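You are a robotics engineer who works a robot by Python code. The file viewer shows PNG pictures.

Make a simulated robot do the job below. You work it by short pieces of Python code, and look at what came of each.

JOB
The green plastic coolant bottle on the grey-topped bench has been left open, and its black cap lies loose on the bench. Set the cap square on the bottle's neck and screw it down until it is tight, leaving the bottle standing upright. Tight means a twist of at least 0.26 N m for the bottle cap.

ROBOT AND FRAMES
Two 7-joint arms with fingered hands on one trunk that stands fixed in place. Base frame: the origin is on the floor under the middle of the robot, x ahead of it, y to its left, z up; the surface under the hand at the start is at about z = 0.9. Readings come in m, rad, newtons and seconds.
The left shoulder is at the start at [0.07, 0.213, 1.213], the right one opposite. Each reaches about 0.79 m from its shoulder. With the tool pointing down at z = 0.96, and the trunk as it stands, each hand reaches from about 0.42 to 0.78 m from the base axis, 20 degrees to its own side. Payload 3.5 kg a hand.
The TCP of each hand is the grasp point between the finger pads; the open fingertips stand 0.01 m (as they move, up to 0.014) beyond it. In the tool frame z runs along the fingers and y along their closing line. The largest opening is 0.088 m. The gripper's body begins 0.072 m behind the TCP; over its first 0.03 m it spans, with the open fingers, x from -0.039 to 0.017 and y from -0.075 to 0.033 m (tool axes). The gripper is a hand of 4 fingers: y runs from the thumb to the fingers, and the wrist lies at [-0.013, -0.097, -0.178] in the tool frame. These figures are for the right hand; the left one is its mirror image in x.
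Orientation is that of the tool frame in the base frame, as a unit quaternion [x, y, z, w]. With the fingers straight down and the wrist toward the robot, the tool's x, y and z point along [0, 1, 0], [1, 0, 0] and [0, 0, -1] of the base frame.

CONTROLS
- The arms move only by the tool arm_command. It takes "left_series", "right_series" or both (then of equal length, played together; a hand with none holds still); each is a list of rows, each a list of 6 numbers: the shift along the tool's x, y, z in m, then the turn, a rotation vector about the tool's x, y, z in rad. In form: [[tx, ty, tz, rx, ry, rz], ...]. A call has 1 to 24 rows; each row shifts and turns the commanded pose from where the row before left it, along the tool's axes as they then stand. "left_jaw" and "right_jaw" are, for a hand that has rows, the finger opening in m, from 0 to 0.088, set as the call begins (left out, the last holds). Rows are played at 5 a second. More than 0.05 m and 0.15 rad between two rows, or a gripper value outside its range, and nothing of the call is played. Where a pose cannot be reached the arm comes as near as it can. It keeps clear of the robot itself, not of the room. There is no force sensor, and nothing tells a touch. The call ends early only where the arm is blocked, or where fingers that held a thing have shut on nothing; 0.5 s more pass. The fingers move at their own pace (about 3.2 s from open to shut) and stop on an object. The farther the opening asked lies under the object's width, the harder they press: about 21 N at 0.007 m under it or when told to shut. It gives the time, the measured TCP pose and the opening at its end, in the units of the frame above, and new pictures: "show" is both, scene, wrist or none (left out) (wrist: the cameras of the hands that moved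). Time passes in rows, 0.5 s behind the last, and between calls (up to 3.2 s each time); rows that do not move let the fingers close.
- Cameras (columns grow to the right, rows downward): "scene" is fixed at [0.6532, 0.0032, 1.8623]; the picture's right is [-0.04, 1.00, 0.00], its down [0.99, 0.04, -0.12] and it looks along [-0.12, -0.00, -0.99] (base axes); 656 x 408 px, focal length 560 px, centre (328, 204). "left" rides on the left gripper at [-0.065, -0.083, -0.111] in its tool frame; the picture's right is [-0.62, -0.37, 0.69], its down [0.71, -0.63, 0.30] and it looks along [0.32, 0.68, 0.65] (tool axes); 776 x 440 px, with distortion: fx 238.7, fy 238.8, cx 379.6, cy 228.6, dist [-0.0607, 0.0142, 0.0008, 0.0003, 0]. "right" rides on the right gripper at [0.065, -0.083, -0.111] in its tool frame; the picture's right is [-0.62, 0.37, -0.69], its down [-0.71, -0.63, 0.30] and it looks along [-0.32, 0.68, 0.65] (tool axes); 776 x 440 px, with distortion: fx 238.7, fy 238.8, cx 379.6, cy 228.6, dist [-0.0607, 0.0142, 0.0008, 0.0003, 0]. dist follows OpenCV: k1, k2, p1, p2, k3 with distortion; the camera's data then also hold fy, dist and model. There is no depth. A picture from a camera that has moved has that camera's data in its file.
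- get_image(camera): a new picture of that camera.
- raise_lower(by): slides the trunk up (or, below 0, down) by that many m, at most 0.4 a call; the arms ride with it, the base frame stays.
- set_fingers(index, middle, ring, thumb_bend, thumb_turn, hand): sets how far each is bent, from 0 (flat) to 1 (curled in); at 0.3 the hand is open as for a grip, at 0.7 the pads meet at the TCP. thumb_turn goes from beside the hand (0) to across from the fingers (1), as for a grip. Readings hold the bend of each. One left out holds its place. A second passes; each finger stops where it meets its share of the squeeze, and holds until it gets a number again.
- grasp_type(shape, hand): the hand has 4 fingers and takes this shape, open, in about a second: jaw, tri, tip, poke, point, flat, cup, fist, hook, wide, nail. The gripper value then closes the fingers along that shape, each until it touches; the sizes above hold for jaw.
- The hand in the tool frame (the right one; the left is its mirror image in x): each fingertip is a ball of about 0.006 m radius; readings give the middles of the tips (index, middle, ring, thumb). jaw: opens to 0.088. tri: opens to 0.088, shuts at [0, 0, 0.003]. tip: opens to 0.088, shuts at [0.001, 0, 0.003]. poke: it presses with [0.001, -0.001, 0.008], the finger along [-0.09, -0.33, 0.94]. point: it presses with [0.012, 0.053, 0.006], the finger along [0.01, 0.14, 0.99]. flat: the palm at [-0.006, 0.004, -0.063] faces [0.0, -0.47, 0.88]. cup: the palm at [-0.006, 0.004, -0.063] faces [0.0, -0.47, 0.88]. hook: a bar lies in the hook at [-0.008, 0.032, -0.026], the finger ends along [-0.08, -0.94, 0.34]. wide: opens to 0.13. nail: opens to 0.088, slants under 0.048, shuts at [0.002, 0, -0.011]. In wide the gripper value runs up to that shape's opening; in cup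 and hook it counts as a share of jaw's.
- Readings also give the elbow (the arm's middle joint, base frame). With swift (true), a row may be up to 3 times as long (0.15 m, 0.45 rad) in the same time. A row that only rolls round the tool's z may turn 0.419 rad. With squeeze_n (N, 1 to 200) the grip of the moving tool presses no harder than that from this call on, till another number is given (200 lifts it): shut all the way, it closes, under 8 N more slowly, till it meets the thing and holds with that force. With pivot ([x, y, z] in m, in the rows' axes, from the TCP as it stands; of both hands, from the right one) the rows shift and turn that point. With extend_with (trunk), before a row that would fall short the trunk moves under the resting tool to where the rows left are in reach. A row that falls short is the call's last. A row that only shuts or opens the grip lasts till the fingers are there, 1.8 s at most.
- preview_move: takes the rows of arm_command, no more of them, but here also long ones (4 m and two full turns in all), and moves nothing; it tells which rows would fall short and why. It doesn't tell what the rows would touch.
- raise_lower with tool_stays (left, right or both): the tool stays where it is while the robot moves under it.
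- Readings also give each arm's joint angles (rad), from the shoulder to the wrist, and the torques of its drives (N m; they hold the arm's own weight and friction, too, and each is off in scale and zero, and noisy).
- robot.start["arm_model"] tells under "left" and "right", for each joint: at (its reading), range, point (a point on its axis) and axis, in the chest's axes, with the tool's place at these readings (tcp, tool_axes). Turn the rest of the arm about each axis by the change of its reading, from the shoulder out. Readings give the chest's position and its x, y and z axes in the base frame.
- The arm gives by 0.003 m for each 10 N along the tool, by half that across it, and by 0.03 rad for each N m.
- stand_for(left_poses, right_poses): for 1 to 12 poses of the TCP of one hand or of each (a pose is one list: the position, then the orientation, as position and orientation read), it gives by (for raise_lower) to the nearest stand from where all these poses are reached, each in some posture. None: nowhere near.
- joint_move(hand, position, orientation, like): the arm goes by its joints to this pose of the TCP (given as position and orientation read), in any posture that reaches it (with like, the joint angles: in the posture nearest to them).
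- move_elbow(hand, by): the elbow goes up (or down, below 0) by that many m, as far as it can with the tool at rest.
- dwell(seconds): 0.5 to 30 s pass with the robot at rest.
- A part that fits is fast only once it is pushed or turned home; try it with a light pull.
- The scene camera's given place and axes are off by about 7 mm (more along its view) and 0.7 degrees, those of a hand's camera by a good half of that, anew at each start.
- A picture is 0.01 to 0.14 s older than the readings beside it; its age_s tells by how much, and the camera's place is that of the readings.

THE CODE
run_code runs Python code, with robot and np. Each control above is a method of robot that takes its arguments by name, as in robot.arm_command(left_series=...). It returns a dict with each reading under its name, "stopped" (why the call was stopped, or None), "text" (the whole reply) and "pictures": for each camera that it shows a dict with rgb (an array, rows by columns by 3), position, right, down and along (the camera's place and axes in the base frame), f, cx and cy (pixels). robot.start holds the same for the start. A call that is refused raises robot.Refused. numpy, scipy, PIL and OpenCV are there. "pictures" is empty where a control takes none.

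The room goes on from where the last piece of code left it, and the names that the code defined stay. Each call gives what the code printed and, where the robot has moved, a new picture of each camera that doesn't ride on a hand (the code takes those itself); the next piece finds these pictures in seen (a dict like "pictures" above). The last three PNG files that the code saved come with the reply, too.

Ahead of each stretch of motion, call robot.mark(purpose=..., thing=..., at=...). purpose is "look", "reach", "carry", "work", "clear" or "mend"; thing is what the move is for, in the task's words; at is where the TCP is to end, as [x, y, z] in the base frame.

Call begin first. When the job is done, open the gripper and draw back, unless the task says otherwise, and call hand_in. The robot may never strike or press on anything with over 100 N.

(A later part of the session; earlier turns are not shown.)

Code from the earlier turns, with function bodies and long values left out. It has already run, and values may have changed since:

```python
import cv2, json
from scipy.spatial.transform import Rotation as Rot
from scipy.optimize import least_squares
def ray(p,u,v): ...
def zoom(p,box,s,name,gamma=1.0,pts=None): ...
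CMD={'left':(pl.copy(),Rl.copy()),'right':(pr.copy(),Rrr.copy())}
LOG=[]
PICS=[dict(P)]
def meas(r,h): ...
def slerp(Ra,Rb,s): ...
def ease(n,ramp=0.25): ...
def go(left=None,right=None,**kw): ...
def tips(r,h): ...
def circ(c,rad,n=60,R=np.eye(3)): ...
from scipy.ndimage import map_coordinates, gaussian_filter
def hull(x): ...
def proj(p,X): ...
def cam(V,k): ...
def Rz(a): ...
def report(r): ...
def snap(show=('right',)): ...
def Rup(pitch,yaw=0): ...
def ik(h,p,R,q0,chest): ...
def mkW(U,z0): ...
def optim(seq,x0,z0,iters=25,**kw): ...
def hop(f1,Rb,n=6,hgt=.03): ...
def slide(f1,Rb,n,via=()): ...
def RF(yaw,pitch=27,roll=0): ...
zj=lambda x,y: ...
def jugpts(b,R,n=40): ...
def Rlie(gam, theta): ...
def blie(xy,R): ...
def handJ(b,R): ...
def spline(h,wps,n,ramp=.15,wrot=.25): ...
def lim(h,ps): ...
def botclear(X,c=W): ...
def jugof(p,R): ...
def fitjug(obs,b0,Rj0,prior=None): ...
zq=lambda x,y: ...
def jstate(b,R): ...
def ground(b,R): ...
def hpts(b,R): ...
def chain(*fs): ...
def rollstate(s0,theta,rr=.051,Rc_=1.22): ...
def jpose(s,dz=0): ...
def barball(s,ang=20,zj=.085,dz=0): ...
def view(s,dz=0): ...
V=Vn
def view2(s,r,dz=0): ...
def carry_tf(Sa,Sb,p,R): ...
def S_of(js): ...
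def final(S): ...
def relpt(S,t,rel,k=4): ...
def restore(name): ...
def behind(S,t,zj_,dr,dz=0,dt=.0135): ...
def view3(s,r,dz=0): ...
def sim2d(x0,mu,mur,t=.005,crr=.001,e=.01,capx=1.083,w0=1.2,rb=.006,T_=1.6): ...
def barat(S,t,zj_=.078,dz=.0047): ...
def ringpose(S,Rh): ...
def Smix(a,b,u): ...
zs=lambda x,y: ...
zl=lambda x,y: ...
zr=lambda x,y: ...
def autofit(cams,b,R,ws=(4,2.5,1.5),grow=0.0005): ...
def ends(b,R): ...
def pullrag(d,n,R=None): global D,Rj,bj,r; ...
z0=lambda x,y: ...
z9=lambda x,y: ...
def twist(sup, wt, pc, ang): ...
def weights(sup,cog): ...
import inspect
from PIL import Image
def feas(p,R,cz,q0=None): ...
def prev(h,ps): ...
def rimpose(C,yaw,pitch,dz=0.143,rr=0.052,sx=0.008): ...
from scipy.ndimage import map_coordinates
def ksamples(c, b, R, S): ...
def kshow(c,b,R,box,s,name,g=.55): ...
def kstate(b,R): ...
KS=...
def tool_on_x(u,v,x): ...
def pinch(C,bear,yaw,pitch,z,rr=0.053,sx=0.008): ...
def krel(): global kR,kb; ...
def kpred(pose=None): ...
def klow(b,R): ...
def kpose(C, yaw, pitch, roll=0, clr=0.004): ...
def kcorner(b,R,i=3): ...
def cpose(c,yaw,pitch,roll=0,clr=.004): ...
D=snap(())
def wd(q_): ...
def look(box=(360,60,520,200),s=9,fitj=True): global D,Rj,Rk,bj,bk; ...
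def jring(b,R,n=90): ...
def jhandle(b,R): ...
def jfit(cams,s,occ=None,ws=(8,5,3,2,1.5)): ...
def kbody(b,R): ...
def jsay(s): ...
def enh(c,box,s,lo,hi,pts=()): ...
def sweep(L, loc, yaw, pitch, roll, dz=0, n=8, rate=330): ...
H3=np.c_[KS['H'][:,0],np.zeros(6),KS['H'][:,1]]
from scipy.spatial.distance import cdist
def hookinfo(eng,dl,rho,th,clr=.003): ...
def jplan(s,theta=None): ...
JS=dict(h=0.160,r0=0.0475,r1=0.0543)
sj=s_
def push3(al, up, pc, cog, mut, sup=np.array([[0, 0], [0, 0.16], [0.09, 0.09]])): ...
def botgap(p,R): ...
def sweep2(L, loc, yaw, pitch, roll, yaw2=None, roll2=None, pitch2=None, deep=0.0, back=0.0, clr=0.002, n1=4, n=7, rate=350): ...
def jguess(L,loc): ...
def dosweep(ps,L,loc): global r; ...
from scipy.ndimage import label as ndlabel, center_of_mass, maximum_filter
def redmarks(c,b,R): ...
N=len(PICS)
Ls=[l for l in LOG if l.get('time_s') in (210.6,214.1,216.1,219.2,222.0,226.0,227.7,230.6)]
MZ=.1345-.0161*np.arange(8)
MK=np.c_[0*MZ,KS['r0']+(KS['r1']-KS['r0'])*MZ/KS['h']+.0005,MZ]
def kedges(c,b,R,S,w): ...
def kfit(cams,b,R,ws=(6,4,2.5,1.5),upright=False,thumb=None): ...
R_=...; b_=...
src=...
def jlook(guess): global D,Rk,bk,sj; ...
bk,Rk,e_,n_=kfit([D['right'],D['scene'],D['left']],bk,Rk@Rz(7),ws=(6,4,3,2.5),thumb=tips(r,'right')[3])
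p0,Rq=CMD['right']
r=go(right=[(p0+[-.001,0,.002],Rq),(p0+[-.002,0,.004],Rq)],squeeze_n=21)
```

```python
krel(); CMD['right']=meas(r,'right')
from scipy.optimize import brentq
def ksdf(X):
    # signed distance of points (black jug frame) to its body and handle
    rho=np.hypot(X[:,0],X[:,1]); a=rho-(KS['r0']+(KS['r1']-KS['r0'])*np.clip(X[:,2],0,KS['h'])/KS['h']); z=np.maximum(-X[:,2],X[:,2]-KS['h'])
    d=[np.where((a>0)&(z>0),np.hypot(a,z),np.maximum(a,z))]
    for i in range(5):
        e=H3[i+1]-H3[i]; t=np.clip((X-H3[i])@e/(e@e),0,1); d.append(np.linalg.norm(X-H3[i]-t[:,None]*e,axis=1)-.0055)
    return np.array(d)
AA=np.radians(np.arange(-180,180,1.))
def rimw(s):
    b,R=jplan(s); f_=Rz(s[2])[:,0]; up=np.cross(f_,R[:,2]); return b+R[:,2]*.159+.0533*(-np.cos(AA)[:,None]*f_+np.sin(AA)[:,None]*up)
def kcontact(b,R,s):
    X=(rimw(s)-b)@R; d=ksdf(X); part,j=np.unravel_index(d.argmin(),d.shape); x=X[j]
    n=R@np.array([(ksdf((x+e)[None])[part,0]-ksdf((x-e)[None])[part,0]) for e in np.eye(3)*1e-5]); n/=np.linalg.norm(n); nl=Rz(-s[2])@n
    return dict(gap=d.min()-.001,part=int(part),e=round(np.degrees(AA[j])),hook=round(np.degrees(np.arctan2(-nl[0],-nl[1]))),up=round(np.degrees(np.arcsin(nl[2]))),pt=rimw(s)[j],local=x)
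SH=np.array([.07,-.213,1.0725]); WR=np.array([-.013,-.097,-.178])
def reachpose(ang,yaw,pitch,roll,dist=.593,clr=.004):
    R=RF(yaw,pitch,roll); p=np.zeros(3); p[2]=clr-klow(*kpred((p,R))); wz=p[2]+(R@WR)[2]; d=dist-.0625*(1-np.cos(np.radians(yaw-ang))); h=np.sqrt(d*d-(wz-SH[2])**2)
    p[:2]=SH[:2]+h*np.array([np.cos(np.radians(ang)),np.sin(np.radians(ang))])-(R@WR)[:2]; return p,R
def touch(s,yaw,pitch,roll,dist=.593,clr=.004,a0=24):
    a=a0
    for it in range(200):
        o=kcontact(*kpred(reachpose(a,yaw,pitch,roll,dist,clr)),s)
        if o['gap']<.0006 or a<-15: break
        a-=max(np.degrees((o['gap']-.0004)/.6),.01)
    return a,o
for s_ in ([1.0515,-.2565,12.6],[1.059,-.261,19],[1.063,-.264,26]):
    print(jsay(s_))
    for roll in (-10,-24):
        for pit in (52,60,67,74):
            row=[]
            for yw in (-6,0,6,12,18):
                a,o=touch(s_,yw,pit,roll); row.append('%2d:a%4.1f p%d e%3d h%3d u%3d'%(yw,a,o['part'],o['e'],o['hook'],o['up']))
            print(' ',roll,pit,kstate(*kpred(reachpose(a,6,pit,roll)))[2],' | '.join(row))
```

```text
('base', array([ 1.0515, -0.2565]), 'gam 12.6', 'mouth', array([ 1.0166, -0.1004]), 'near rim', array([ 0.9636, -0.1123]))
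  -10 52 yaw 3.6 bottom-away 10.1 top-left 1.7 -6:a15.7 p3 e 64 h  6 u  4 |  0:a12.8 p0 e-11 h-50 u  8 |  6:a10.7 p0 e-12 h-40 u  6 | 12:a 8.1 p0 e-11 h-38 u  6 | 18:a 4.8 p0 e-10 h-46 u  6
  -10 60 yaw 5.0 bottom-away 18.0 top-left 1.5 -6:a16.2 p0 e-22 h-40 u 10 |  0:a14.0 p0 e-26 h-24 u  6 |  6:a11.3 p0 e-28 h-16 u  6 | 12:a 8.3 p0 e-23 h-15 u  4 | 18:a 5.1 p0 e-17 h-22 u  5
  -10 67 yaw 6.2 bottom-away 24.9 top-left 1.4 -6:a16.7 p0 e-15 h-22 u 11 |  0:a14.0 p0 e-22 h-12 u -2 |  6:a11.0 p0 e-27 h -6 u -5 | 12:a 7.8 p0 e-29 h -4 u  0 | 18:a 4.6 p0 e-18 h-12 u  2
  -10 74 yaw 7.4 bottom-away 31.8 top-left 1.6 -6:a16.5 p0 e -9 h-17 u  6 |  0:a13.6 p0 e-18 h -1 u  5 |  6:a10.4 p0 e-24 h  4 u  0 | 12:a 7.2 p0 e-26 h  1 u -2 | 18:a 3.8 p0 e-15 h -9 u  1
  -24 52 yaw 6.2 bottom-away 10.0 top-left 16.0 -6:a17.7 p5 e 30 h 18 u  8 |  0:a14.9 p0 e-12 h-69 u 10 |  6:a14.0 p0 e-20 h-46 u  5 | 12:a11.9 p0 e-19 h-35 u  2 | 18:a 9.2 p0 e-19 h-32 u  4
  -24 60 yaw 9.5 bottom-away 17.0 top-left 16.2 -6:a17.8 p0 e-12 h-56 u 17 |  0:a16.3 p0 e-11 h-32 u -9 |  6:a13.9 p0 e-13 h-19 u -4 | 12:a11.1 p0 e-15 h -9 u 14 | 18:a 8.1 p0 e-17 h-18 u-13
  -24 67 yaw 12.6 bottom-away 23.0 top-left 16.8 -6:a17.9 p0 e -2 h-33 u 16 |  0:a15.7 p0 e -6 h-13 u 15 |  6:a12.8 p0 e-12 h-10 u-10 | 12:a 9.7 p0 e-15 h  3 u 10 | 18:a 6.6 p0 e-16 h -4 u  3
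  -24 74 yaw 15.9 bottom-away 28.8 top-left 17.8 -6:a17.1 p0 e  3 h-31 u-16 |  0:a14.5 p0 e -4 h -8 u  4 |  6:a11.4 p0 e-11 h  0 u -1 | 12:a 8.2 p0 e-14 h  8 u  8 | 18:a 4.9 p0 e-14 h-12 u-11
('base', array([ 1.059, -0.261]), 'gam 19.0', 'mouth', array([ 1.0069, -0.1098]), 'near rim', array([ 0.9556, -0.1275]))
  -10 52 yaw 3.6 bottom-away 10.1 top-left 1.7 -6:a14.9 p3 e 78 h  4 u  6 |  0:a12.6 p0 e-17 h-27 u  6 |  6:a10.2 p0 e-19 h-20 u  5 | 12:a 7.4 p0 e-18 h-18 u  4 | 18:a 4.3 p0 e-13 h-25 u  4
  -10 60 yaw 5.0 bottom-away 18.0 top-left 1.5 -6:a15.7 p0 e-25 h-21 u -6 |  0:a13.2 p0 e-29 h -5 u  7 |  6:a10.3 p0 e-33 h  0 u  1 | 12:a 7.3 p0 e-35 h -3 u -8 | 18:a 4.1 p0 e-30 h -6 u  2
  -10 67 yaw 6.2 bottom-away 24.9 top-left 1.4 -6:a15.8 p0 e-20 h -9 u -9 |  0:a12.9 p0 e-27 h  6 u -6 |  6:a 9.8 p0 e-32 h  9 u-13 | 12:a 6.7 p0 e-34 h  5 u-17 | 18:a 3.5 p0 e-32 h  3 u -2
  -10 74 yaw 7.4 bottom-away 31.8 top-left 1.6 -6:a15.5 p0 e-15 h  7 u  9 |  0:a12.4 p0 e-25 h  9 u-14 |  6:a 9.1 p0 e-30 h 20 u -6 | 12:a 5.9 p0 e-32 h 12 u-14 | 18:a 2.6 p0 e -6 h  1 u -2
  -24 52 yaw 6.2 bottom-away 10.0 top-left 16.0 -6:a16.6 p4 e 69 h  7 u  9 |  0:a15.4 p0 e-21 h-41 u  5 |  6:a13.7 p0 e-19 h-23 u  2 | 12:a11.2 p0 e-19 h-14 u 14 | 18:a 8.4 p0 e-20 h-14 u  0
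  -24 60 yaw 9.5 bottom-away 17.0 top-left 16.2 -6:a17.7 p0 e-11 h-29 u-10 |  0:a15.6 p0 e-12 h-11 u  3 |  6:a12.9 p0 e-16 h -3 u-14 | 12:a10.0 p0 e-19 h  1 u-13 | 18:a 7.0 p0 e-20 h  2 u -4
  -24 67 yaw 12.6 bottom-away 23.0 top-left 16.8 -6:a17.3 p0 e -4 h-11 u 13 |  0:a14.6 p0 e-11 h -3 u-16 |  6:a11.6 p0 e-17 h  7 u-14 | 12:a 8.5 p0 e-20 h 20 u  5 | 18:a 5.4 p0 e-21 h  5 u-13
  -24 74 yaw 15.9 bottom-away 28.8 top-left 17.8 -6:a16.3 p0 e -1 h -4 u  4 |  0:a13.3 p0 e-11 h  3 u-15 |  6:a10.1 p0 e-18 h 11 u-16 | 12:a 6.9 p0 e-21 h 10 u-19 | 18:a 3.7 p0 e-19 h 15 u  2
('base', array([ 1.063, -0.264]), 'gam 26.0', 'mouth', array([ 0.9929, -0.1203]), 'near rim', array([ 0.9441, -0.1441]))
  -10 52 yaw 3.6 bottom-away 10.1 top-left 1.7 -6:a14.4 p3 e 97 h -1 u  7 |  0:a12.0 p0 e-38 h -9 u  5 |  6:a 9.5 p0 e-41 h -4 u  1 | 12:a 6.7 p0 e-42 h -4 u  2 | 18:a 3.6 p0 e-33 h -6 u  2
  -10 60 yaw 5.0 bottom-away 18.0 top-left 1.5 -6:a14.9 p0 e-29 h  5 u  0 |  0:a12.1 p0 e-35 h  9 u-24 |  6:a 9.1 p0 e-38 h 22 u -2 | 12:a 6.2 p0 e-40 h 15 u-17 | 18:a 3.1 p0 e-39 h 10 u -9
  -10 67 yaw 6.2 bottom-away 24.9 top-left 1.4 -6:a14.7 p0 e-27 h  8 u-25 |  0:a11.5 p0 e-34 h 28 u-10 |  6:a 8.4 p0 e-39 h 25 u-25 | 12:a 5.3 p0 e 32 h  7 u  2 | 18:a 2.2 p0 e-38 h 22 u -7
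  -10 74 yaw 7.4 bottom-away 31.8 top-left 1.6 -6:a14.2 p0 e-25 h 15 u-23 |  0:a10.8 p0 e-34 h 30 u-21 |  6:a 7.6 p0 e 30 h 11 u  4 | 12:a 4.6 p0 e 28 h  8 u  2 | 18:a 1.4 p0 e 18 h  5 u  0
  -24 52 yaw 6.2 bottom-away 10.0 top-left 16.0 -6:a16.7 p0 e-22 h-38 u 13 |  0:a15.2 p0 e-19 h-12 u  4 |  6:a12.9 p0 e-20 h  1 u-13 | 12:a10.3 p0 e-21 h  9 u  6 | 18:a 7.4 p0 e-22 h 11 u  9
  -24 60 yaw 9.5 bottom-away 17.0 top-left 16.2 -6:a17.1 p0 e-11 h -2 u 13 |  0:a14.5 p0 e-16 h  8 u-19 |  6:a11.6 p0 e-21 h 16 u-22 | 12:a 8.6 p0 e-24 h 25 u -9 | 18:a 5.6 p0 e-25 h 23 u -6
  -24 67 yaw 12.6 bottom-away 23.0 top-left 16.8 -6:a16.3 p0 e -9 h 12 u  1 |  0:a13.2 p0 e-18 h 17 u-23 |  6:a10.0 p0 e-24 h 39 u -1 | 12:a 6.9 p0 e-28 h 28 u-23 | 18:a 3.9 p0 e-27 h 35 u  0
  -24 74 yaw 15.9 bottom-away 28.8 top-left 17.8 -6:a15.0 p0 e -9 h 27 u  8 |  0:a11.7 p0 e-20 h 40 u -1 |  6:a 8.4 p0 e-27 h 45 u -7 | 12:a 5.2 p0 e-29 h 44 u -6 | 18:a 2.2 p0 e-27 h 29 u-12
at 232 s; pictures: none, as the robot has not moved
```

```python
for s_ in ([1.0515,-.2565,12.6],[1.057,-.260,18.5],[1.062,-.263,24]):
    print(jsay(s_))
    for roll in (-26,-31):
        for pit in (47,50,53):
          for yw in (-4,-7,-10):
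            row=[]
            for dist in (.594,.589,.584,.579,.574,.569):
                a,o=touch(s_,yw,pit,roll,dist); row.append('p%d e%3d h%3d u%3d'%(o['part'],o['e'],o['hook'],o['up']) if a>-14 else '       -        ')
            print(' ',roll,pit,yw,kstate(*kpred(reachpose(a,yw,pit,roll)))[2].replace('bottom-away','th').replace('top-left','rho'),' | '.join(row))
```

```text
9 h 15 u  6 | p4 e 28 h -8 u -7 | p4 e 26 h-48 u-21 |        -         |        -        
  -26 50 -7 yaw -7.3 th 8.2 rho 18.0 p4 e 27 h-17 u-14 | p4 e 26 h-67 u-21 |        -         |        -         |        -         |        -        
  -26 50 -10 yaw -10.3 th 8.2 rho 18.0        -         |        -         |        -         |        -         |        -         |        -        
  -26 53 -4 yaw -3.0 th 10.7 rho 18.0 p5 e 25 h 12 u  3 | p5 e 29 h 13 u  4 | p5 e 34 h 14 u  7 | p4 e 34 h -3 u -5 | p4 e 31 h-35 u-25 |        -        
  -26 53 -7 yaw -6.0 th 10.7 rho 18.0 p4 e 37 h 18 u 14 | p4 e 33 h -8 u-11 | p4 e 31 h-46 u-25 |        -         |        -         |        -        
  -26 53 -10 yaw -9.0 th 10.7 rho 18.0 p4 e 30 h-90 u-32 |        -         |        -         |        -         |        -         |        -        
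  -31 47 -4 yaw -5.1 th 5.5 rho 23.1 p4 e 25 h-31 u-11 |        -         |        -         |        -         |        -         |        -        
  -31 47 -7 yaw -8.1 th 5.5 rho 23.1        -         |        -         |        -         |        -         |        -         |        -        
  -31 47 -10 yaw -11.1 th 5.5 rho 23.1        -         |        -         |        -         |        -         |        -         |        -        
  -31 50 -4 yaw -3.6 th 7.9 rho 23.0 p5 e 31 h 12 u  5 | p4 e 31 h -8 u -4 | p4 e 28 h-43 u-25 |        -         |        -         |        -        
  -31 50 -7 yaw -6.6 th 7.9 rho 23.0 p4 e 28 h-72 u-25 |        -         |        -         |        -         |        -         |        -        
  -31 50 -10 yaw -9.6 th 7.9 rho 23.0        -         |        -         |        -         |        -         |        -         |        -        
  -31 53 -4 yaw -2.0 th 10.3 rho 23.1 p5 e 30 h 10 u  2 | p5 e 35 h 11 u  5 | p4 e 37 h  0 u  0 | p4 e 34 h-30 u-19 |        -         |        -        
  -31 53 -7 yaw -5.0 th 10.3 rho 23.1 p4 e 36 h -9 u -6 | p4 e 33 h-43 u-26 |        -         |        -         |        -         |        -        
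  -31 53 -10 yaw -8.0 th 10.3 rho 23.1        -         |        -         |        -         |        -         |        -         |        -        
('base', array([ 1.057, -0.26 ]), 'gam 18.5', 'mouth', array([ 1.0063, -0.1084]), 'near rim', array([ 0.9548, -0.1256]))
  -26 47 -4 yaw -5.6 th 5.6 rho 18.0 p3 e 62 h 10 u 19 | p5 e 21 h 21 u  5 | p5 e 24 h 22 u  8 | p4 e 23 h -2 u -5 | p4 e 21 h-43 u-20 |        -        
  -26 47 -7 yaw -8.6 th 5.6 rho 18.0 p4 e 25 h 21 u  9 | p4 e 23 h-15 u -5 | p4 e 22 h-62 u-20 |        -         |        -         |        -        
  -26 47 -10 yaw -11.6 th 5.6 rho 18.0        -         |        -         |        -         |        -         |        -         |        -        
  -26 50 -4 yaw -4.3 th 8.2 rho 18.0 p3 e 72 h  8 u 19 | p4 e 66 h  6 u 11 | p4 e 57 h 11 u 13 | p5 e 28 h 22 u  9 | p4 e 30 h 11 u  6 | p4 e 27 h-20 u-14
  -26 50 -7 yaw -7.3 th 8.2 rho 18.0 p4 e 56 h  9 u 11 | p5 e 30 h 27 u 14 | p4 e 29 h  5 u  0 | p4 e 27 h-31 u-14 |        -         |        -        
  -26 50 -10 yaw -10.3 th 8.2 rho 18.0 p4 e 28 h-14 u -7 | p4 e 26 h-58 u-21 |        -         |        -         |        -         |        -        
  -26 53 -4 yaw -3.0 th 10.7 rho 18.0 p0 e-16 h-56 u 12 | p0 e-12 h-65 u 10 | p4 e 67 h  5 u 12 | p4 e 59 h  8 u 13 | p4 e 48 h 16 u 15 | p4 e 36 h 14 u  8
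  -26 53 -7 yaw -6.0 th 10.7 rho 18.0 p4 e 66 h  7 u 12 | p4 e 58 h  9 u 12 | p4 e 47 h 15 u 14 | p4 e 36 h  8 u  7 | p4 e 33 h-21 u-12 | p4 e 30 h-79 u-32
  -26 53 -10 yaw -9.0 th 10.7 rho 18.0 p4 e 38 h 24 u 16 | p4 e 34 h -3 u -5 | p4 e 31 h-36 u-25 |        -         |        -         |        -        
  -31 47 -4 yaw -5.1 th 5.5 rho 23.1 p5 e 24 h 20 u  6 | p5 e 27 h 20 u  8 | p4 e 26 h -4 u -4 | p4 e 24 h-45 u-18 |        -         |        -        
  -31 47 -7 yaw -8.1 th 5.5 rho 23.1 p4 e 25 h-21 u-11 | p4 e 26 h-77 u-25 |        -         |        -         |        -         |        -        
  -31 47 -10 yaw -11.1 th 5.5 rho 23.1        -         |        -         |        -         |        -         |        -         |        -        
  -31 50 -4 yaw -3.6 th 7.9 rho 23.0 p5 e 23 h 18 u  4 | p5 e 27 h 20 u  9 | p5 e 30 h 19 u  8 | p4 e 33 h 11 u  9 | p4 e 30 h-19 u-11 | p4 e 28 h-74 u-24
  -31 50 -7 yaw -6.6 th 7.9 rho 23.0 p5 e 33 h 25 u 15 | p4 e 31 h  3 u -4 | p4 e 29 h-33 u-18 |        -         |        -         |        -        
  -31 50 -10 yaw -9.6 th 7.9 rho 23.0 p4 e 28 h-75 u-25 |        -         |        -         |        -         |        -         |        -        
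  -31 53 -4 yaw -2.0 th 10.3 rho 23.1 p0 e-12 h-65 u 11 | p4 e 69 h  8 u 18 | p5 e 30 h 19 u 10 | p5 e 34 h 19 u 10 | p4 e 39 h 17 u 12 | p4 e 36 h-11 u -6
  -31 53 -7 yaw -5.0 th 10.3 rho 23.1 p4 e 59 h 14 u 19 | p5 e 37 h 24 u 15 | p4 e 38 h 10 u  6 | p4 e 35 h-18 u-13 | p4 e 32 h-66 u-33 |        -        
  -31 53 -10 yaw -8.0 th 10.3 rho 23.1 p4 e 36 h -5 u -6 | p4 e 33 h-38 u-26 |        -         |        -         |        -         |        -        
('base', array([ 1.062, -0.263]), 'gam 24.0', 'mouth', array([ 0.997 , -0.1169]), 'near rim', array([ 0.9474, -0.139 ]))
  -26 47 -4 yaw -5.6 th 5.6 rho 18.0 p3 e 77 h  2 u 19 | p3 e 71 h  4 u 19 | p3 e 64 h 12 u 19 | p3 e 58 h 10 u 13 | p5 e 24 h 29 u 11 | p4 e 24 h 10 u  2
  -26 47 -7 yaw -8.6 th 5.6 rho 18.0 p3 e 63 h 10 u 19 | p3 e 57 h  7 u  9 | p4 e 45 h 10 u  8 | p4 e 24 h  0 u  2 | p4 e 22 h-39 u-14 |        -        
  -26 47 -10 yaw -11.6 th 5.6 rho 18.0 p4 e 25 h 16 u  9 | p4 e 22 h-17 u-12 | p4 e 25 h-84 u-26 |        -         |        -         |        -        
  -26 50 -4 yaw -4.3 th 8.2 rho 18.0 p0 e-15 h-47 u 10 | p3 e 80 h  5 u 20 | p3 e 74 h  8 u 20 | p3 e 69 h  3 u 11 | p4 e 61 h  7 u 10 | p4 e 51 h 11 u 11
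  -26 50 -7 yaw -7.3 th 8.2 rho 18.0 p3 e 74 h  3 u 20 | p3 e 68 h  5 u  8 | p4 e 60 h  8 u  9 | p4 e 50 h 10 u 10 | p4 e 30 h 19 u  6 | p4 e 28 h-15 u -7
  -26 50 -10 yaw -10.3 th 8.2 rho 18.0 p4 e 57 h  4 u  6 | p4 e 44 h 11 u  9 | p4 e 29 h  2 u  0 | p4 e 27 h-34 u-14 |        -         |        -        
  -26 53 -4 yaw -3.0 th 10.7 rho 18.0 p0 e-17 h-31 u  9 | p0 e-18 h-40 u 15 | p0 e-18 h-49 u 13 | p0 e-13 h-58 u 10 | p4 e 69 h  7 u 11 | p4 e 62 h  6 u 11
  -26 53 -7 yaw -6.0 th 10.7 rho 18.0 p0 e-18 h-48 u 12 | p4 e 76 h  2 u  8 | p4 e 69 h  6 u  9 | p4 e 62 h  5 u  9 | p4 e 53 h  8 u 10 | p4 e 37 h 20 u 14
  -26 53 -10 yaw -9.0 th 10.7 rho 18.0 p4 e 67 h  3 u  7 | p4 e 59 h  6 u  8 | p4 e 48 h 12 u 11 | p4 e 36 h  7 u  7 | p4 e 33 h-22 u-11 |        -        
  -31 47 -4 yaw -5.1 th 5.5 rho 23.1 p3 e 73 h  5 u 23 | p3 e 66 h 13 u 24 | p4 e 60 h  8 u 14 | p5 e 27 h 27 u 11 | p4 e 27 h  9 u  3 | p4 e 25 h-27 u-11
  -31 47 -7 yaw -8.1 th 5.5 rho 23.1 p4 e 56 h 11 u 14 | p4 e 29 h 28 u 16 | p4 e 26 h -5 u -4 | p4 e 24 h-47 u-18 |        -         |        -        
  -31 47 -10 yaw -11.1 th 5.5 rho 23.1 p4 e 24 h-30 u-18 |        -         |        -         |        -         |        -         |        -        
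  -31 50 -4 yaw -3.6 th 7.9 rho 23.0 p0 e-12 h-56 u  8 | p3 e 77 h  6 u 18 | p4 e 71 h  5 u 13 | p4 e 63 h  8 u 15 | p5 e 30 h 26 u 12 | p4 e 34 h 24 u 15
  -31 50 -7 yaw -6.6 th 7.9 rho 23.0 p4 e 69 h  7 u 13 | p4 e 61 h  8 u 14 | p4 e 48 h 19 u 18 | p4 e 33 h 14 u  9 | p4 e 30 h-16 u-11 | p4 e 28 h-78 u-24
  -31 50 -10 yaw -9.6 th 7.9 rho 23.0 p4 e 34 h 27 u 15 | p4 e 31 h -4 u -4 | p4 e 28 h-40 u-25 |        -         |        -         |        -        
  -31 53 -4 yaw -2.0 th 10.3 rho 23.1 p0 e-13 h-32 u -8 | p0 e-15 h-45 u  7 | p0 e-14 h-57 u 11 | p4 e 72 h  6 u 15 | p4 e 64 h 11 u 17 | p4 e 55 h 15 u 18
  -31 53 -7 yaw -5.0 th 10.3 rho 23.1 p0 e-13 h-57 u 10 | p4 e 71 h  7 u 14 | p4 e 63 h 11 u 16 | p4 e 54 h 13 u 17 | p4 e 40 h 19 u 18 | p4 e 36 h -4 u -6
  -31 53 -10 yaw -8.0 th 10.3 rho 23.1 p4 e 59 h 12 u 15 | p4 e 47 h 19 u 18 | p4 e 38 h  6 u  6 | p4 e 35 h-23 u-13 |        -         |        -
at 232 s; pictures: none, as the robot has not moved
```

```python
def stroke(s,e1,e2,L,loc,dist=.593,clr=.004,dz=0.,n1=5,n=8,pre=.003,via=(),rate=350):
    a,o=touch(s,*e1,dist,clr); q0=reachpose(a,*e1,dist,clr); print('contact',{k:o[k] for k in ('part','e','hook','up')},round(a,1))
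    g=np.radians(s[2]); q0=(q0[0]+pre*np.array([0,-1,0]),q0[1]); c=o['pt']+pre*np.array([0,-1,0]); tp=q0[1].T@(c-q0[0])
    out=spline('right',list(via)+[q0],n1,ramp=.3,wrot=.1); pts=[c]
    for i in range(4):
        b_=np.radians(s[2]+rate*L*(i+.5)/4+loc); pts.append(pts[-1]+np.array([np.cos(b_)*L,np.sin(b_)*L,dz])/4)
    pts=np.array(pts)
    for u in ease(n,.25):
        R=RF(*(np.array(e1)+(np.array(e2)-e1)*u)); out.append((np.array([np.interp(u*4,range(5),pts[:,k]) for k in range(3)])-R@tp,R))
    return out
sj=np.array([1.0515,-.2565,12.6])
ps=stroke(sj,(-3,52,-24),(-6,51,-25),.024,-136,dist=.591,dz=.002)
for p_ in ps[::2]: print(kcorner(*kpred(p_),4).round(4),round(klow(*kpred(p_)),4),wd(p_))
dosweep(ps,.024,-136)
```

```text
contact {'part': 5, 'e': 23, 'hook': 13, 'up': 4} 15.9
[ 0.9829 -0.0981  0.9861] 0.0071 0.5929
[ 0.9852 -0.1043  0.9837] 0.0052 0.5891
[ 0.9867 -0.1084  0.9821] 0.004 0.5868
[ 0.9846 -0.1119  0.9824] 0.0045 0.5857
[ 0.9807 -0.1191  0.9829] 0.0054 0.5838
[ 0.9772 -0.1265  0.9834] 0.0062 0.5823
[ 0.9755 -0.1303  0.9837] 0.0067 0.5817
(np.float64(0.005), np.float64(0.014)) every row is in reach
 ('base', array([ 0.8984, -0.1363,  0.9242]), 'yaw -6.0 bottom-away 9.1 top-left 17.0') 0.5929 bottle gap 0.039
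t 235.2 stopped None chest [0.0062, -0.0001, 1.0725]
right [ 0.8232 -0.0813  1.0464] err mm [-4.2 -2.2  0. ] rot [0.0009 0.0009 0.0044] w 0.0062 bend [0.63, 0.69, 0.65, 0.72, 1.0]
   tips [[0.0055, 0.0139, 0.0022], [-0.0091, 0.0075, 0.0033], [-0.0221, 0.012, 0.0002], [0.0001, -0.0032, 0.0016]]
   q [1.822, -0.024, 1.009, 0.665, 0.377, 0.6, -1.229] tau [20.87, 2.06, 3.69, -4.59, -1.55, 1.35, -0.13]
hoped ('base', array([ 1.06  , -0.2631]), 'gam 21.0', 'mouth', array([ 1.0027, -0.1138]), 'near rim', array([ 0.952 , -0.1333]))
black ('base', array([ 0.8951, -0.1341,  0.9255]), 'yaw -2.7 bottom-away 8.0 top-left 17.4') [ 0.973  -0.1233  0.9834] pred [ 0.9715 -0.1318  0.9836] 0.36 [44, 14, 52] clr 0.0081 rel [-0.   0.1  3.2] [-0.0572  0.0077  0.136 ]
clear ('base', array([ 1.0589, -0.2634]), 'gam 19.0', 'mouth', array([ 1.0069, -0.1122]), 'near rim', array([ 0.9556, -0.1298])) 0.3 [70, 36]
corner in mouth frame [-0.0358  0.0004  0.0293]
box [370  61]
at 235 s; pictures: scene, l.png, r.png
```

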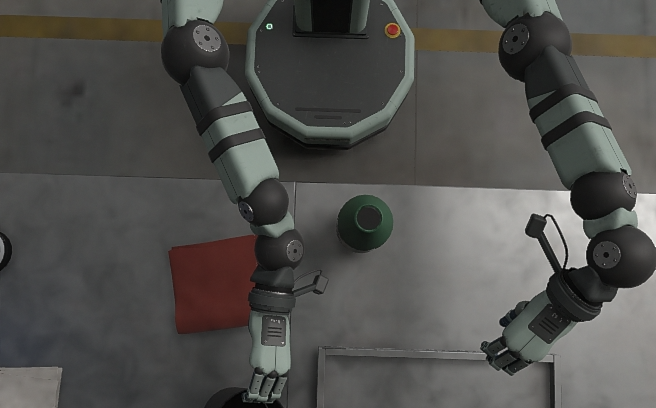

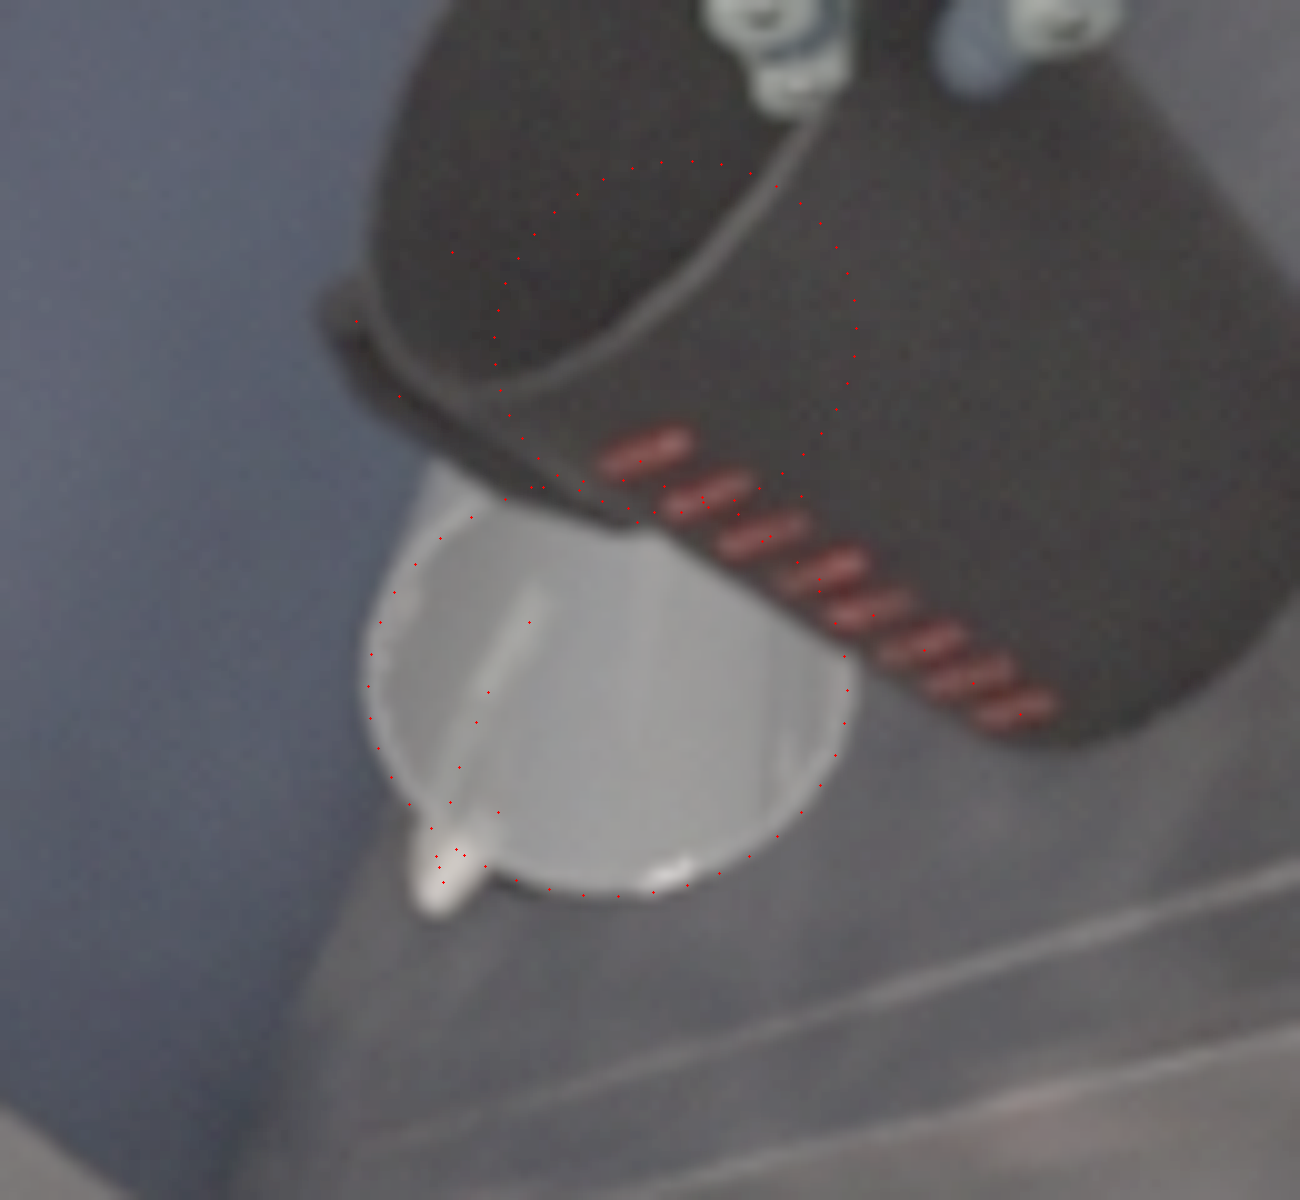

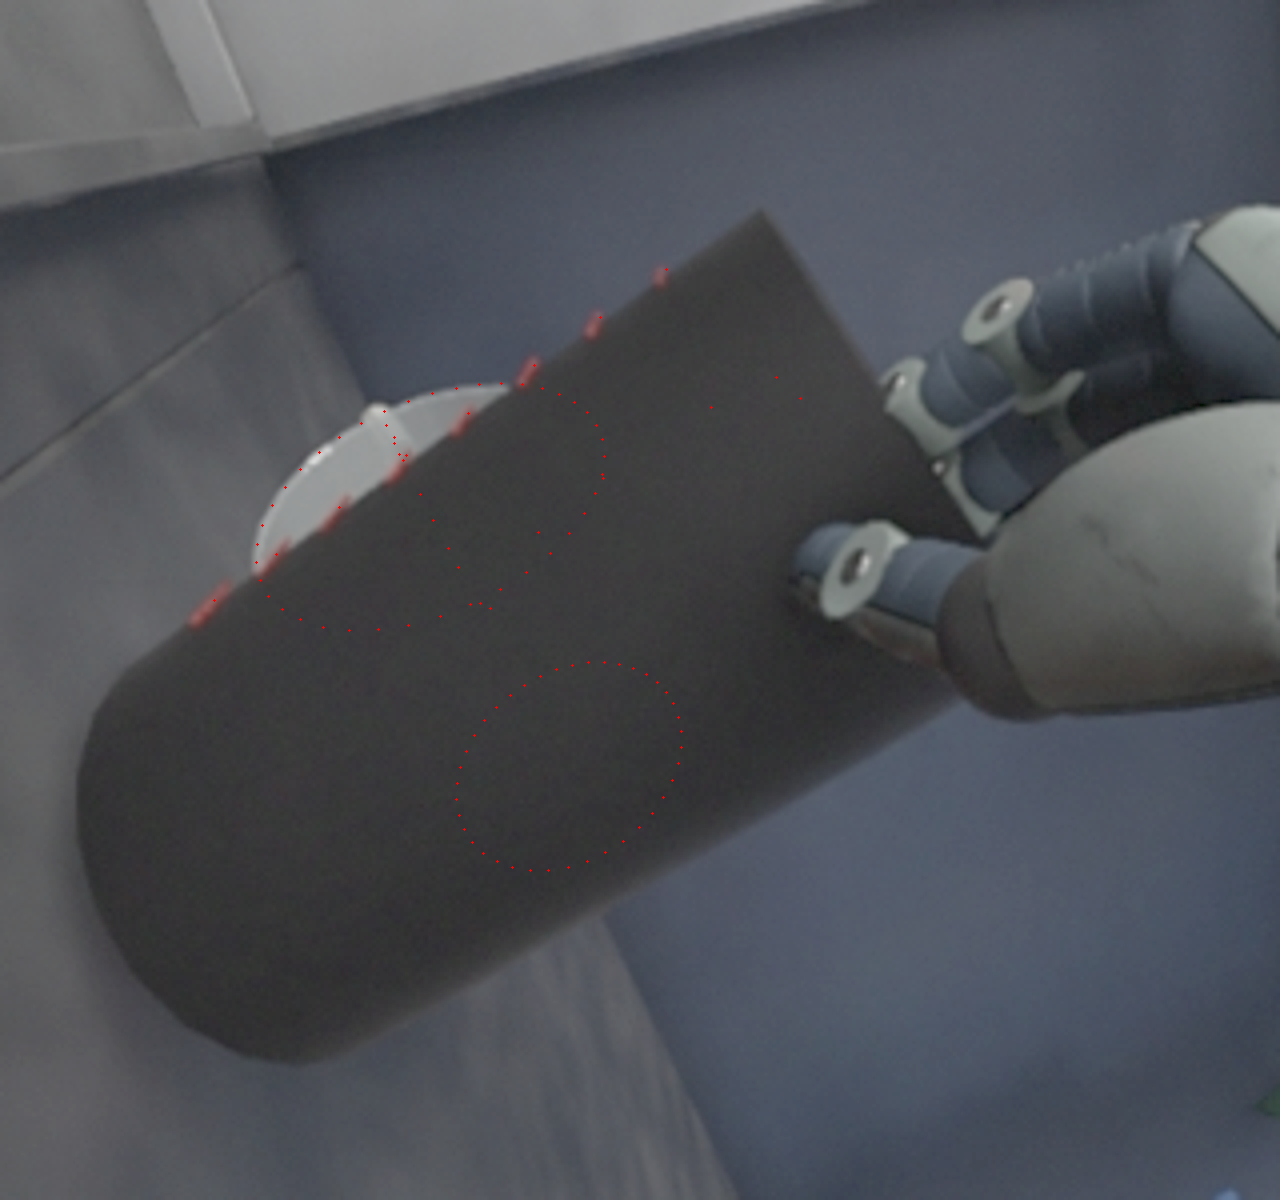

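```python
def avgpic(c,n=6):
    P_=[robot.get_image(camera=c)['pictures'][c]['rgb'] for i in range(n)]; o=dict(D[c]); o['rgb']=np.mean(P_+[D[c]['rgb']],0).round().astype(np.uint8); return o
def cappts(xy,n=30): return np.vstack([circ([xy[0],xy[1],z],.0241,n) for z in (.9005,.918)])
def capat(s,lat,ax): return (np.r_[s[:2],0]+Rz(s[2])@np.array([lat,ax,0]))[:2]
c=avgpic('left'); b_,R_=jplan(sj)
a=enh(c,(400,130,450,170),20,25,75); b=enh(c,(400,130,450,170),20,25,75,[((255,0,0),proj(c,cappts(capat(sj,.063,.09)))),((0,200,0),proj(c,cappts(capat(sj,.063,.11)))),((0,160,255),proj(c,cappts((1.09,-.143))))])
Image.fromarray(np.hstack([a,b])).save('a.png'); print(capat(sj,.063,.09),capat(sj,.063,.11))
```

```text
[ 1.0892 -0.1578] [ 1.0827 -0.1389]
at 235 s; pictures: a.png
```

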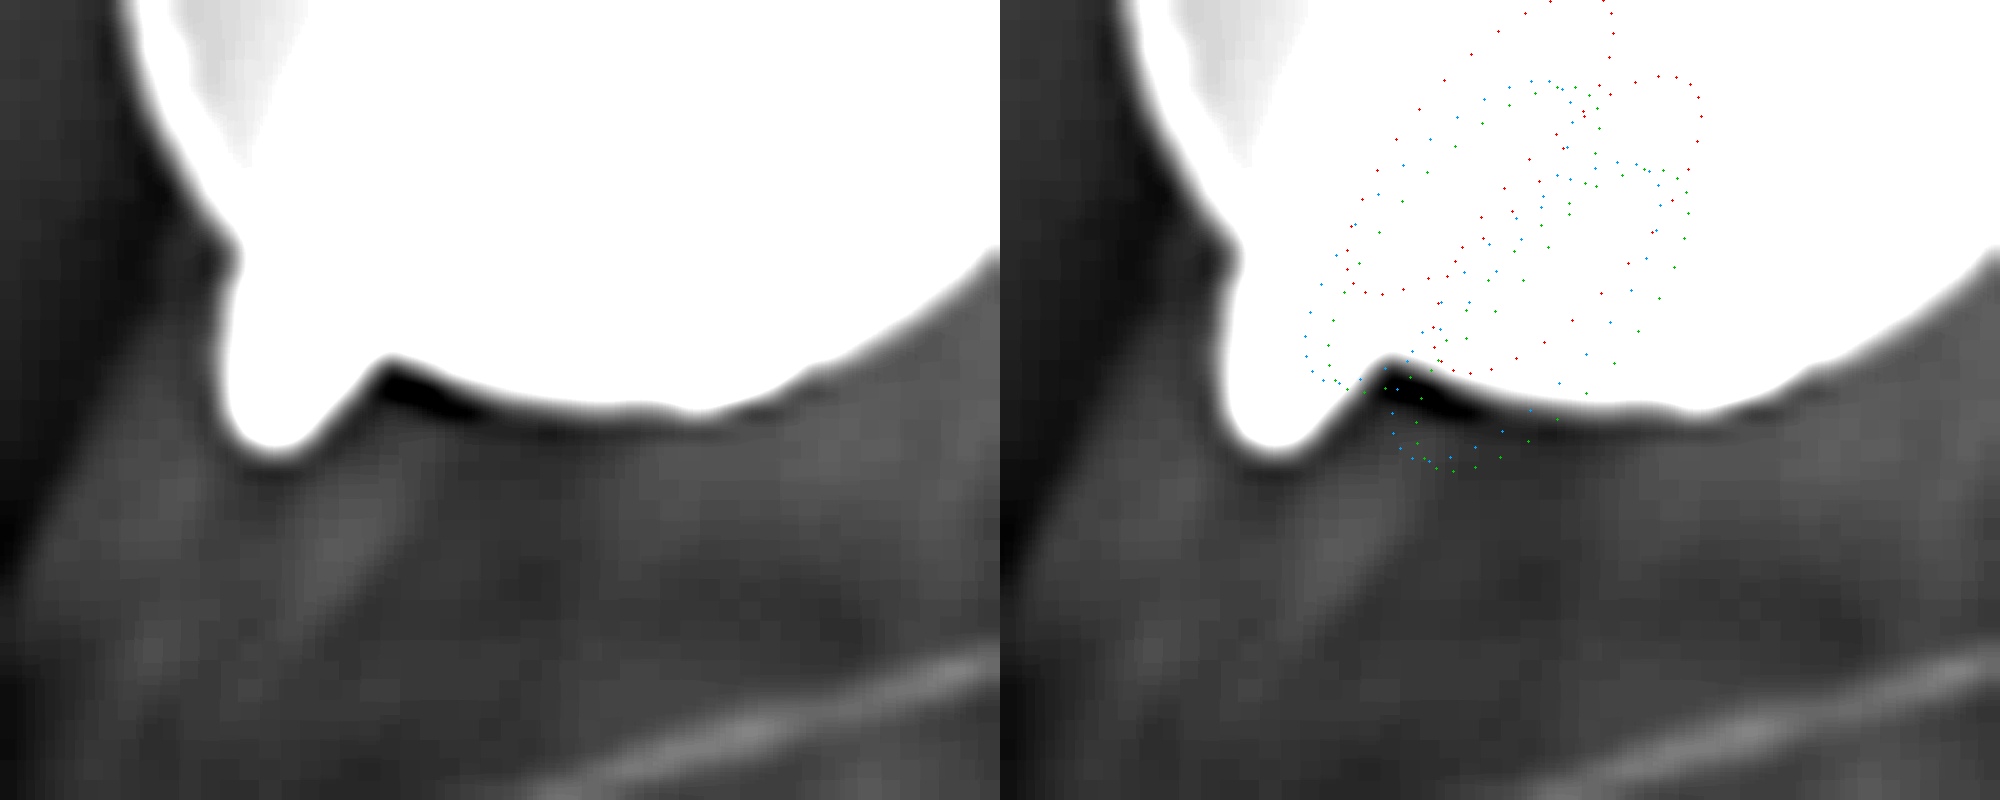

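```python
PM=dict(mu=.4,muc=1.0,mc=.08,cog=(.008,.075))
def twist3(fd,e,P=PM):
    # fd: force direction (mouth frame), e: place on the rim; returns base velocity per rad and force/mg
    pc=np.array([-.0533*np.cos(np.radians(e)),.16,.054+.0533*np.sin(np.radians(e))]); sup=np.array([[0,0],[0,.16],[.088,.098]]); sf=np.array([[0,0],[0,.16],[.07,.098]])
    h=np.hypot(*fd[:2]); u=np.array(fd)/h; wv=np.r_[u[:2],(pc[0]*u[1]-pc[1]*u[0])/.1]; F=.4
    A=np.array([[[1,0,-s[1]/.1],[0,1,s[0]/.1]] for s in sf]); t=wv/(wv@wv); Mi=np.linalg.inv(np.vstack([sup.T,np.ones(3)]))
    for it in range(60):
        f=F*u; w=Mi@np.r_[P['cog'][0]-f[2]*pc[0]+f[0]*pc[2],P['cog'][1]-f[2]*pc[1]+f[1]*pc[2],1-f[2]]; wp=np.maximum(w,.001); ww=np.array([P['mu']*wp[0],P['mu']*wp[1],P['muc']*(wp[2]+P['mc'])])
        sp=np.sqrt(((A@t)**2).sum(1)+1e-4); Q=np.einsum('i,ijk,ijl->kl',ww/sp,A,A); t=np.linalg.solve(Q,wv); t/=t@wv; F=.7*F+.3*(ww*np.linalg.norm(A@t,axis=1)).sum()
    om=t[2]/.1; v=t[:2]+om*np.array([-.16,-.054]); return t[:2]/om,F,w,np.degrees(np.arctan2(v[1],v[0]))
def bestpush(hook,up,e,gam,P=PM,psis=(-30,0,30,60)):
    n=np.array([-np.sin(np.radians(hook))*np.cos(np.radians(up)),-np.cos(np.radians(hook))*np.cos(np.radians(up)),np.sin(np.radians(up))]); t1=np.array([-np.cos(np.radians(hook)),np.sin(np.radians(hook)),0]); t2=np.cross(t1,n); t2*=np.sign(t2[2]); o=[]
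    for ps_ in psis:
        bv,F,w,vd=twist3(n+P['mu']*(t1*np.cos(np.radians(ps_))+t2*np.sin(np.radians(ps_))),e,P); o.append((round((Rz(gam)@np.r_[bv,0])[0]*17.45,2),ps_,round(vd),round(F,2),w.round(2)))
    return min(o,key=lambda a:a[0])
for P in (dict(mu=.4,muc=1.0,mc=.15,cog=(.008,.075)),dict(mu=.3,muc=1.0,mc=.08,cog=(.008,.075)),dict(mu=.3,muc=.6,mc=.1,cog=(.012,.08)),dict(mu=.2,muc=.2,mc=.1,cog=(.01,.08)),dict(mu=.5,muc=1.,mc=.3,cog=(.01,.08))):
    print(P)
    for a in ((8,4,25),(6,10,55)): print('  seen',a,bestpush(*a,15,P,(0,)))
    for a in ((10,15,55),(20,8,25),(30,10,25),(20,-8,-30),(30,-15,-30),(45,-7,-27),(60,-10,-27),(90,0,0)): print('  ',a,bestpush(*a,25,P))
```

```text
{'mu': 0.4, 'muc': 1.0, 'mc': 0.15, 'cog': (0.008, 0.075)}
  seen (8, 4, 25) (np.float64(0.75), 0, -140, np.float64(0.3), array([ 0.67,  0.34, -0.03]))
  seen (6, 10, 55) (np.float64(0.58), 0, -142, np.float64(0.32), array([ 0.73,  0.28, -0.06]))
   (10, 15, 55) (np.float64(0.53), 0, -146, np.float64(0.31), array([ 0.71,  0.28, -0.07]))
   (20, 8, 25) (np.float64(0.4), 0, -151, np.float64(0.28), array([ 0.65,  0.36, -0.05]))
   (30, 10, 25) (np.float64(0.09), 0, -159, np.float64(0.28), array([ 0.64,  0.39, -0.07]))
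   (20, -8, -30) (np.float64(0.87), 0, -140, np.float64(0.32), array([0.57, 0.47, 0.  ]))
   (30, -15, -30) (np.float64(0.45), 0, -149, np.float64(0.33), array([ 0.58,  0.54, -0.03]))
   (45, -7, -27) (np.float64(0.04), 0, -160, np.float64(0.3), array([ 0.56,  0.49, -0.02]))
   (60, -10, -27) (np.float64(0.01), -30, -161, np.float64(0.36), array([ 0.58,  0.65, -0.1 ]))
   (90, 0, 0) (np.float64(-0.01), -30, -162, np.float64(0.51), array([ 0.58,  0.78, -0.26]))
{'mu': 0.3, 'muc': 1.0, 'mc': 0.08, 'cog': (0.008, 0.075)}
  seen (8, 4, 25) (np.float64(0.96), 0, -135, np.float64(0.22), array([0.62, 0.35, 0.02]))
  seen (6, 10, 55) (np.float64(0.7), 0, -139, np.float64(0.24), array([0.66, 0.29, 0.  ]))
   (10, 15, 55) (np.float64(0.64), 0, -144, np.float64(0.22), array([ 0.65,  0.29, -0.  ]))
   (20, 8, 25) (np.float64(0.4), 0, -150, np.float64(0.2), array([0.61, 0.36, 0.  ]))
   (30, 10, 25) (np.float64(0.07), 0, -159, np.float64(0.19), array([ 0.6 ,  0.38, -0.01]))
   (20, -8, -30) (np.float64(1.03), -30, -137, np.float64(0.24), array([0.56, 0.5 , 0.01]))
   (30, -15, -30) (np.float64(0.46), 0, -149, np.float64(0.23), array([0.55, 0.49, 0.01]))
   (45, -7, -27) (np.float64(0.04), -30, -160, np.float64(0.21), array([ 0.55,  0.51, -0.  ]))
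   (60, -10, -27) (np.float64(0.01), -30, -161, np.float64(0.21), array([ 0.55,  0.54, -0.02]))
   (90, 0, 0) (np.float64(-0.0), -30, -161, np.float64(0.27), array([ 0.54,  0.59, -0.09]))
{'mu': 0.3, 'muc': 0.6, 'mc': 0.1, 'cog': (0.012, 0.08)}
  seen (8, 4, 25) (np.float64(1.15), 0, -132, np.float64(0.22), array([0.57, 0.35, 0.07]))
  seen (6, 10, 55) (np.float64(0.89), 0, -135, np.float64(0.23), array([0.61, 0.3 , 0.05]))
   (10, 15, 55) (np.float64(0.84), 0, -139, np.float64(0.22), array([0.6 , 0.3 , 0.04]))
   (20, 8, 25) (np.float64(0.66), 0, -145, np.float64(0.2), array([0.56, 0.37, 0.05]))
   (30, 10, 25) (np.float64(0.2), 0, -156, np.float64(0.19), array([0.55, 0.39, 0.03]))
   (20, -8, -30) (np.float64(1.24), -30, -133, np.float64(0.24), array([0.51, 0.5 , 0.06]))
   (30, -15, -30) (np.float64(0.64), -30, -145, np.float64(0.23), array([0.52, 0.55, 0.03]))
   (45, -7, -27) (np.float64(0.11), -30, -158, np.float64(0.21), array([0.5 , 0.51, 0.04]))
   (60, -10, -27) (np.float64(0.02), -30, -161, np.float64(0.21), array([0.5 , 0.54, 0.03]))
   (90, 0, 0) (np.float64(-0.01), 0, -161, np.float64(0.24), array([ 0.48,  0.52, -0.  ]))
{'mu': 0.2, 'muc': 0.2, 'mc': 0.1, 'cog': (0.01, 0.08)}
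  seen (8, 4, 25) (np.float64(1.03), 0, -133, np.float64(0.14), array([0.53, 0.38, 0.08]))
  seen (6, 10, 55) (np.float64(0.96), 0, -133, np.float64(0.15), array([0.56, 0.34, 0.07]))
   (10, 15, 55) (np.float64(0.94), 0, -137, np.float64(0.15), array([0.56, 0.34, 0.07]))
   (20, 8, 25) (np.float64(0.58), 0, -146, np.float64(0.13), array([0.53, 0.39, 0.07]))
   (30, 10, 25) (np.float64(0.13), 0, -158, np.float64(0.12), array([0.52, 0.4 , 0.06]))
   (20, -8, -30) (np.float64(0.92), 0, -139, np.float64(0.14), array([0.49, 0.45, 0.08]))
   (30, -15, -30) (np.float64(0.45), 0, -149, np.float64(0.13), array([0.49, 0.48, 0.07]))
   (45, -7, -27) (np.float64(0.03), 0, -160, np.float64(0.12), array([0.48, 0.46, 0.07]))
   (60, -10, -27) (np.float64(0.01), -30, -161, np.float64(0.12), array([0.48, 0.49, 0.06]))
   (90, 0, 0) (np.float64(-0.0), -30, -161, np.float64(0.13), array([0.48, 0.5 , 0.03]))
{'mu': 0.5, 'muc': 1.0, 'mc': 0.3, 'cog': (0.01, 0.08)}
  seen (8, 4, 25) (np.float64(1.16), 0, -132, np.float64(0.42), array([ 0.7 ,  0.36, -0.08]))
  seen (6, 10, 55) (np.float64(0.82), 0, -138, np.float64(0.46), array([ 0.79,  0.28, -0.14]))
   (10, 15, 55) (np.float64(0.81), 0, -141, np.float64(0.44), array([ 0.77,  0.27, -0.14]))
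   (20, 8, 25) (np.float64(0.8), 0, -142, np.float64(0.42), array([ 0.69,  0.39, -0.12]))
   (30, 10, 25) (np.float64(0.42), 0, -150, np.float64(0.43), array([ 0.67,  0.42, -0.16]))
   (20, -8, -30) (np.float64(1.41), 0, -130, np.float64(0.45), array([ 0.56,  0.51, -0.02]))
   (30, -15, -30) (np.float64(0.86), 0, -141, np.float64(0.51), array([ 0.58,  0.62, -0.08]))
   (45, -7, -27) (np.float64(0.23), 0, -155, np.float64(0.49), array([ 0.56,  0.57, -0.07]))
   (60, -10, -27) (np.float64(0.02), -30, -161, np.float64(0.67), array([ 0.61,  0.92, -0.26]))
   (90, 0, 0) (np.float64(-0.06), -30, -163, np.float64(1.14), array([ 0.61,  1.33, -0.68]))
at 235 s; pictures: none, as the robot has not moved
```

```python
krel(); CMD['right']=meas(r,'right'); o=kcontact(bk,Rk,sj); print({k:o[k] for k in ('gap','part','e','hook','up')})
def carry_on(e2,L,loc,dz=0.,n=9,rate=350,c=None):
    p0,Ra=CMD['right']; c=kcorner(bk,Rk,4) if c is None else c; tp=Ra.T@(c-p0); pts=[c]
    for i in range(4):
        b_=np.radians(sj[2]+rate*L*(i+.5)/4+loc); pts.append(pts[-1]+np.array([np.cos(b_)*L,np.sin(b_)*L,dz])/4)
    pts=np.array(pts); out=[]
    for u in ease(n,.25):
        R=slerp(Ra,RF(*e2),min(1,u*1.3)); out.append((np.array([np.interp(u*4,range(5),pts[:,k]) for k in range(3)])-R@tp,R))
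    return out
ps=carry_on((-10.5,50,-26),.02,-146,dz=-.001)
for p_,u in zip(ps,ease(9,.25)):
    o=kcontact(*kpred(p_),jguess(.02*u,-146)); print(kcorner(*kpred(p_),4).round(4),round(klow(*kpred(p_)),4),wd(p_),{k:o[k] for k in ('part','e','hook','up')},round(o['gap'],4))
dosweep(ps,.02,-146)
```

```text
{'gap': np.float64(-0.001395891378727667), 'part': 4, 'e': 54, 'hook': 9, 'up': 12}
[ 0.9726 -0.1239  0.9833] 0.0081 0.5769 {'part': 4, 'e': 54, 'hook': 10, 'up': 12} -0.0015
[ 0.9714 -0.1255  0.9832] 0.0081 0.5775 {'part': 4, 'e': 54, 'hook': 13, 'up': 13} -0.0017
[ 0.9697 -0.1279  0.9831] 0.0082 0.5785 {'part': 4, 'e': 55, 'hook': 12, 'up': 12} -0.0021
[ 0.968  -0.1303  0.9829] 0.0083 0.5797 {'part': 4, 'e': 56, 'hook': 10, 'up': 11} -0.0026
[ 0.9664 -0.1328  0.9828] 0.0083 0.581 {'part': 4, 'e': 57, 'hook': 8, 'up': 9} -0.003
[ 0.9648 -0.1352  0.9827] 0.0083 0.5825 {'part': 4, 'e': 58, 'hook': 5, 'up': 8} -0.0035
[ 0.9633 -0.1378  0.9825] 0.0083 0.5815 {'part': 4, 'e': 58, 'hook': 11, 'up': 9} -0.0039
[ 0.9623 -0.1394  0.9824] 0.0082 0.5801 {'part': 4, 'e': 59, 'hook': 2, 'up': 5} -0.0042
[ 0.9619 -0.14    0.9824] 0.0081 0.5796 {'part': 4, 'e': 59, 'hook': 3, 'up': 6} -0.0043
(np.float64(0.002), np.float64(0.018)) every row is in reach
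 ('base', array([ 0.8824, -0.1446,  0.9259]), 'yaw -7.8 bottom-away 7.1 top-left 18.4') 0.5825 bottle gap 0.046
t 237.4 stopped None chest [0.0062, 0.0001, 1.0725]
right [ 0.8182 -0.0834  1.0469] err mm [ 0.5  0.2 -0.2] rot [ 0.0007 -0.0019  0.003 ] w 0.0067 bend [0.64, 0.69, 0.65, 0.72, 1.0]
   tips [[0.0061, 0.0139, 0.001], [-0.0074, 0.0073, 0.0033], [-0.0235, 0.0115, -0.0002], [0.0007, -0.0026, 0.0025]]
   q [1.805, -0.091, 1.045, 0.572, 0.485, 0.639, -1.225] tau [20.86, 2.25, 3.0, -4.37, -1.42, 1.48, -0.06]
hoped ('base', array([ 1.0629, -0.2669]), 'gam 26.0', 'mouth', array([ 0.9929, -0.1231]), 'near rim', array([ 0.9441, -0.1469]))
black ('base', array([ 0.8857, -0.1412,  0.9249]), 'yaw -8.0 bottom-away 8.0 top-left 17.3') [ 0.9642 -0.1377  0.9829] pred [ 0.9627 -0.1393  0.9824] 0.35 [38, 19, 42] clr 0.0076 rel [ 1.  -0.7 -0.6] [-0.0566  0.0066  0.1363]
clear ('base', array([ 1.0708, -0.2675]), 'gam 26.0', 'mouth', array([ 1.0007, -0.1237]), 'near rim', array([ 0.9519, -0.1475])) 0.34 [76, 44]
corner in mouth frame [-0.0389  0.0034  0.0288]
box [373  56]
at 237 s; pictures: scene, l.png, r.png
```

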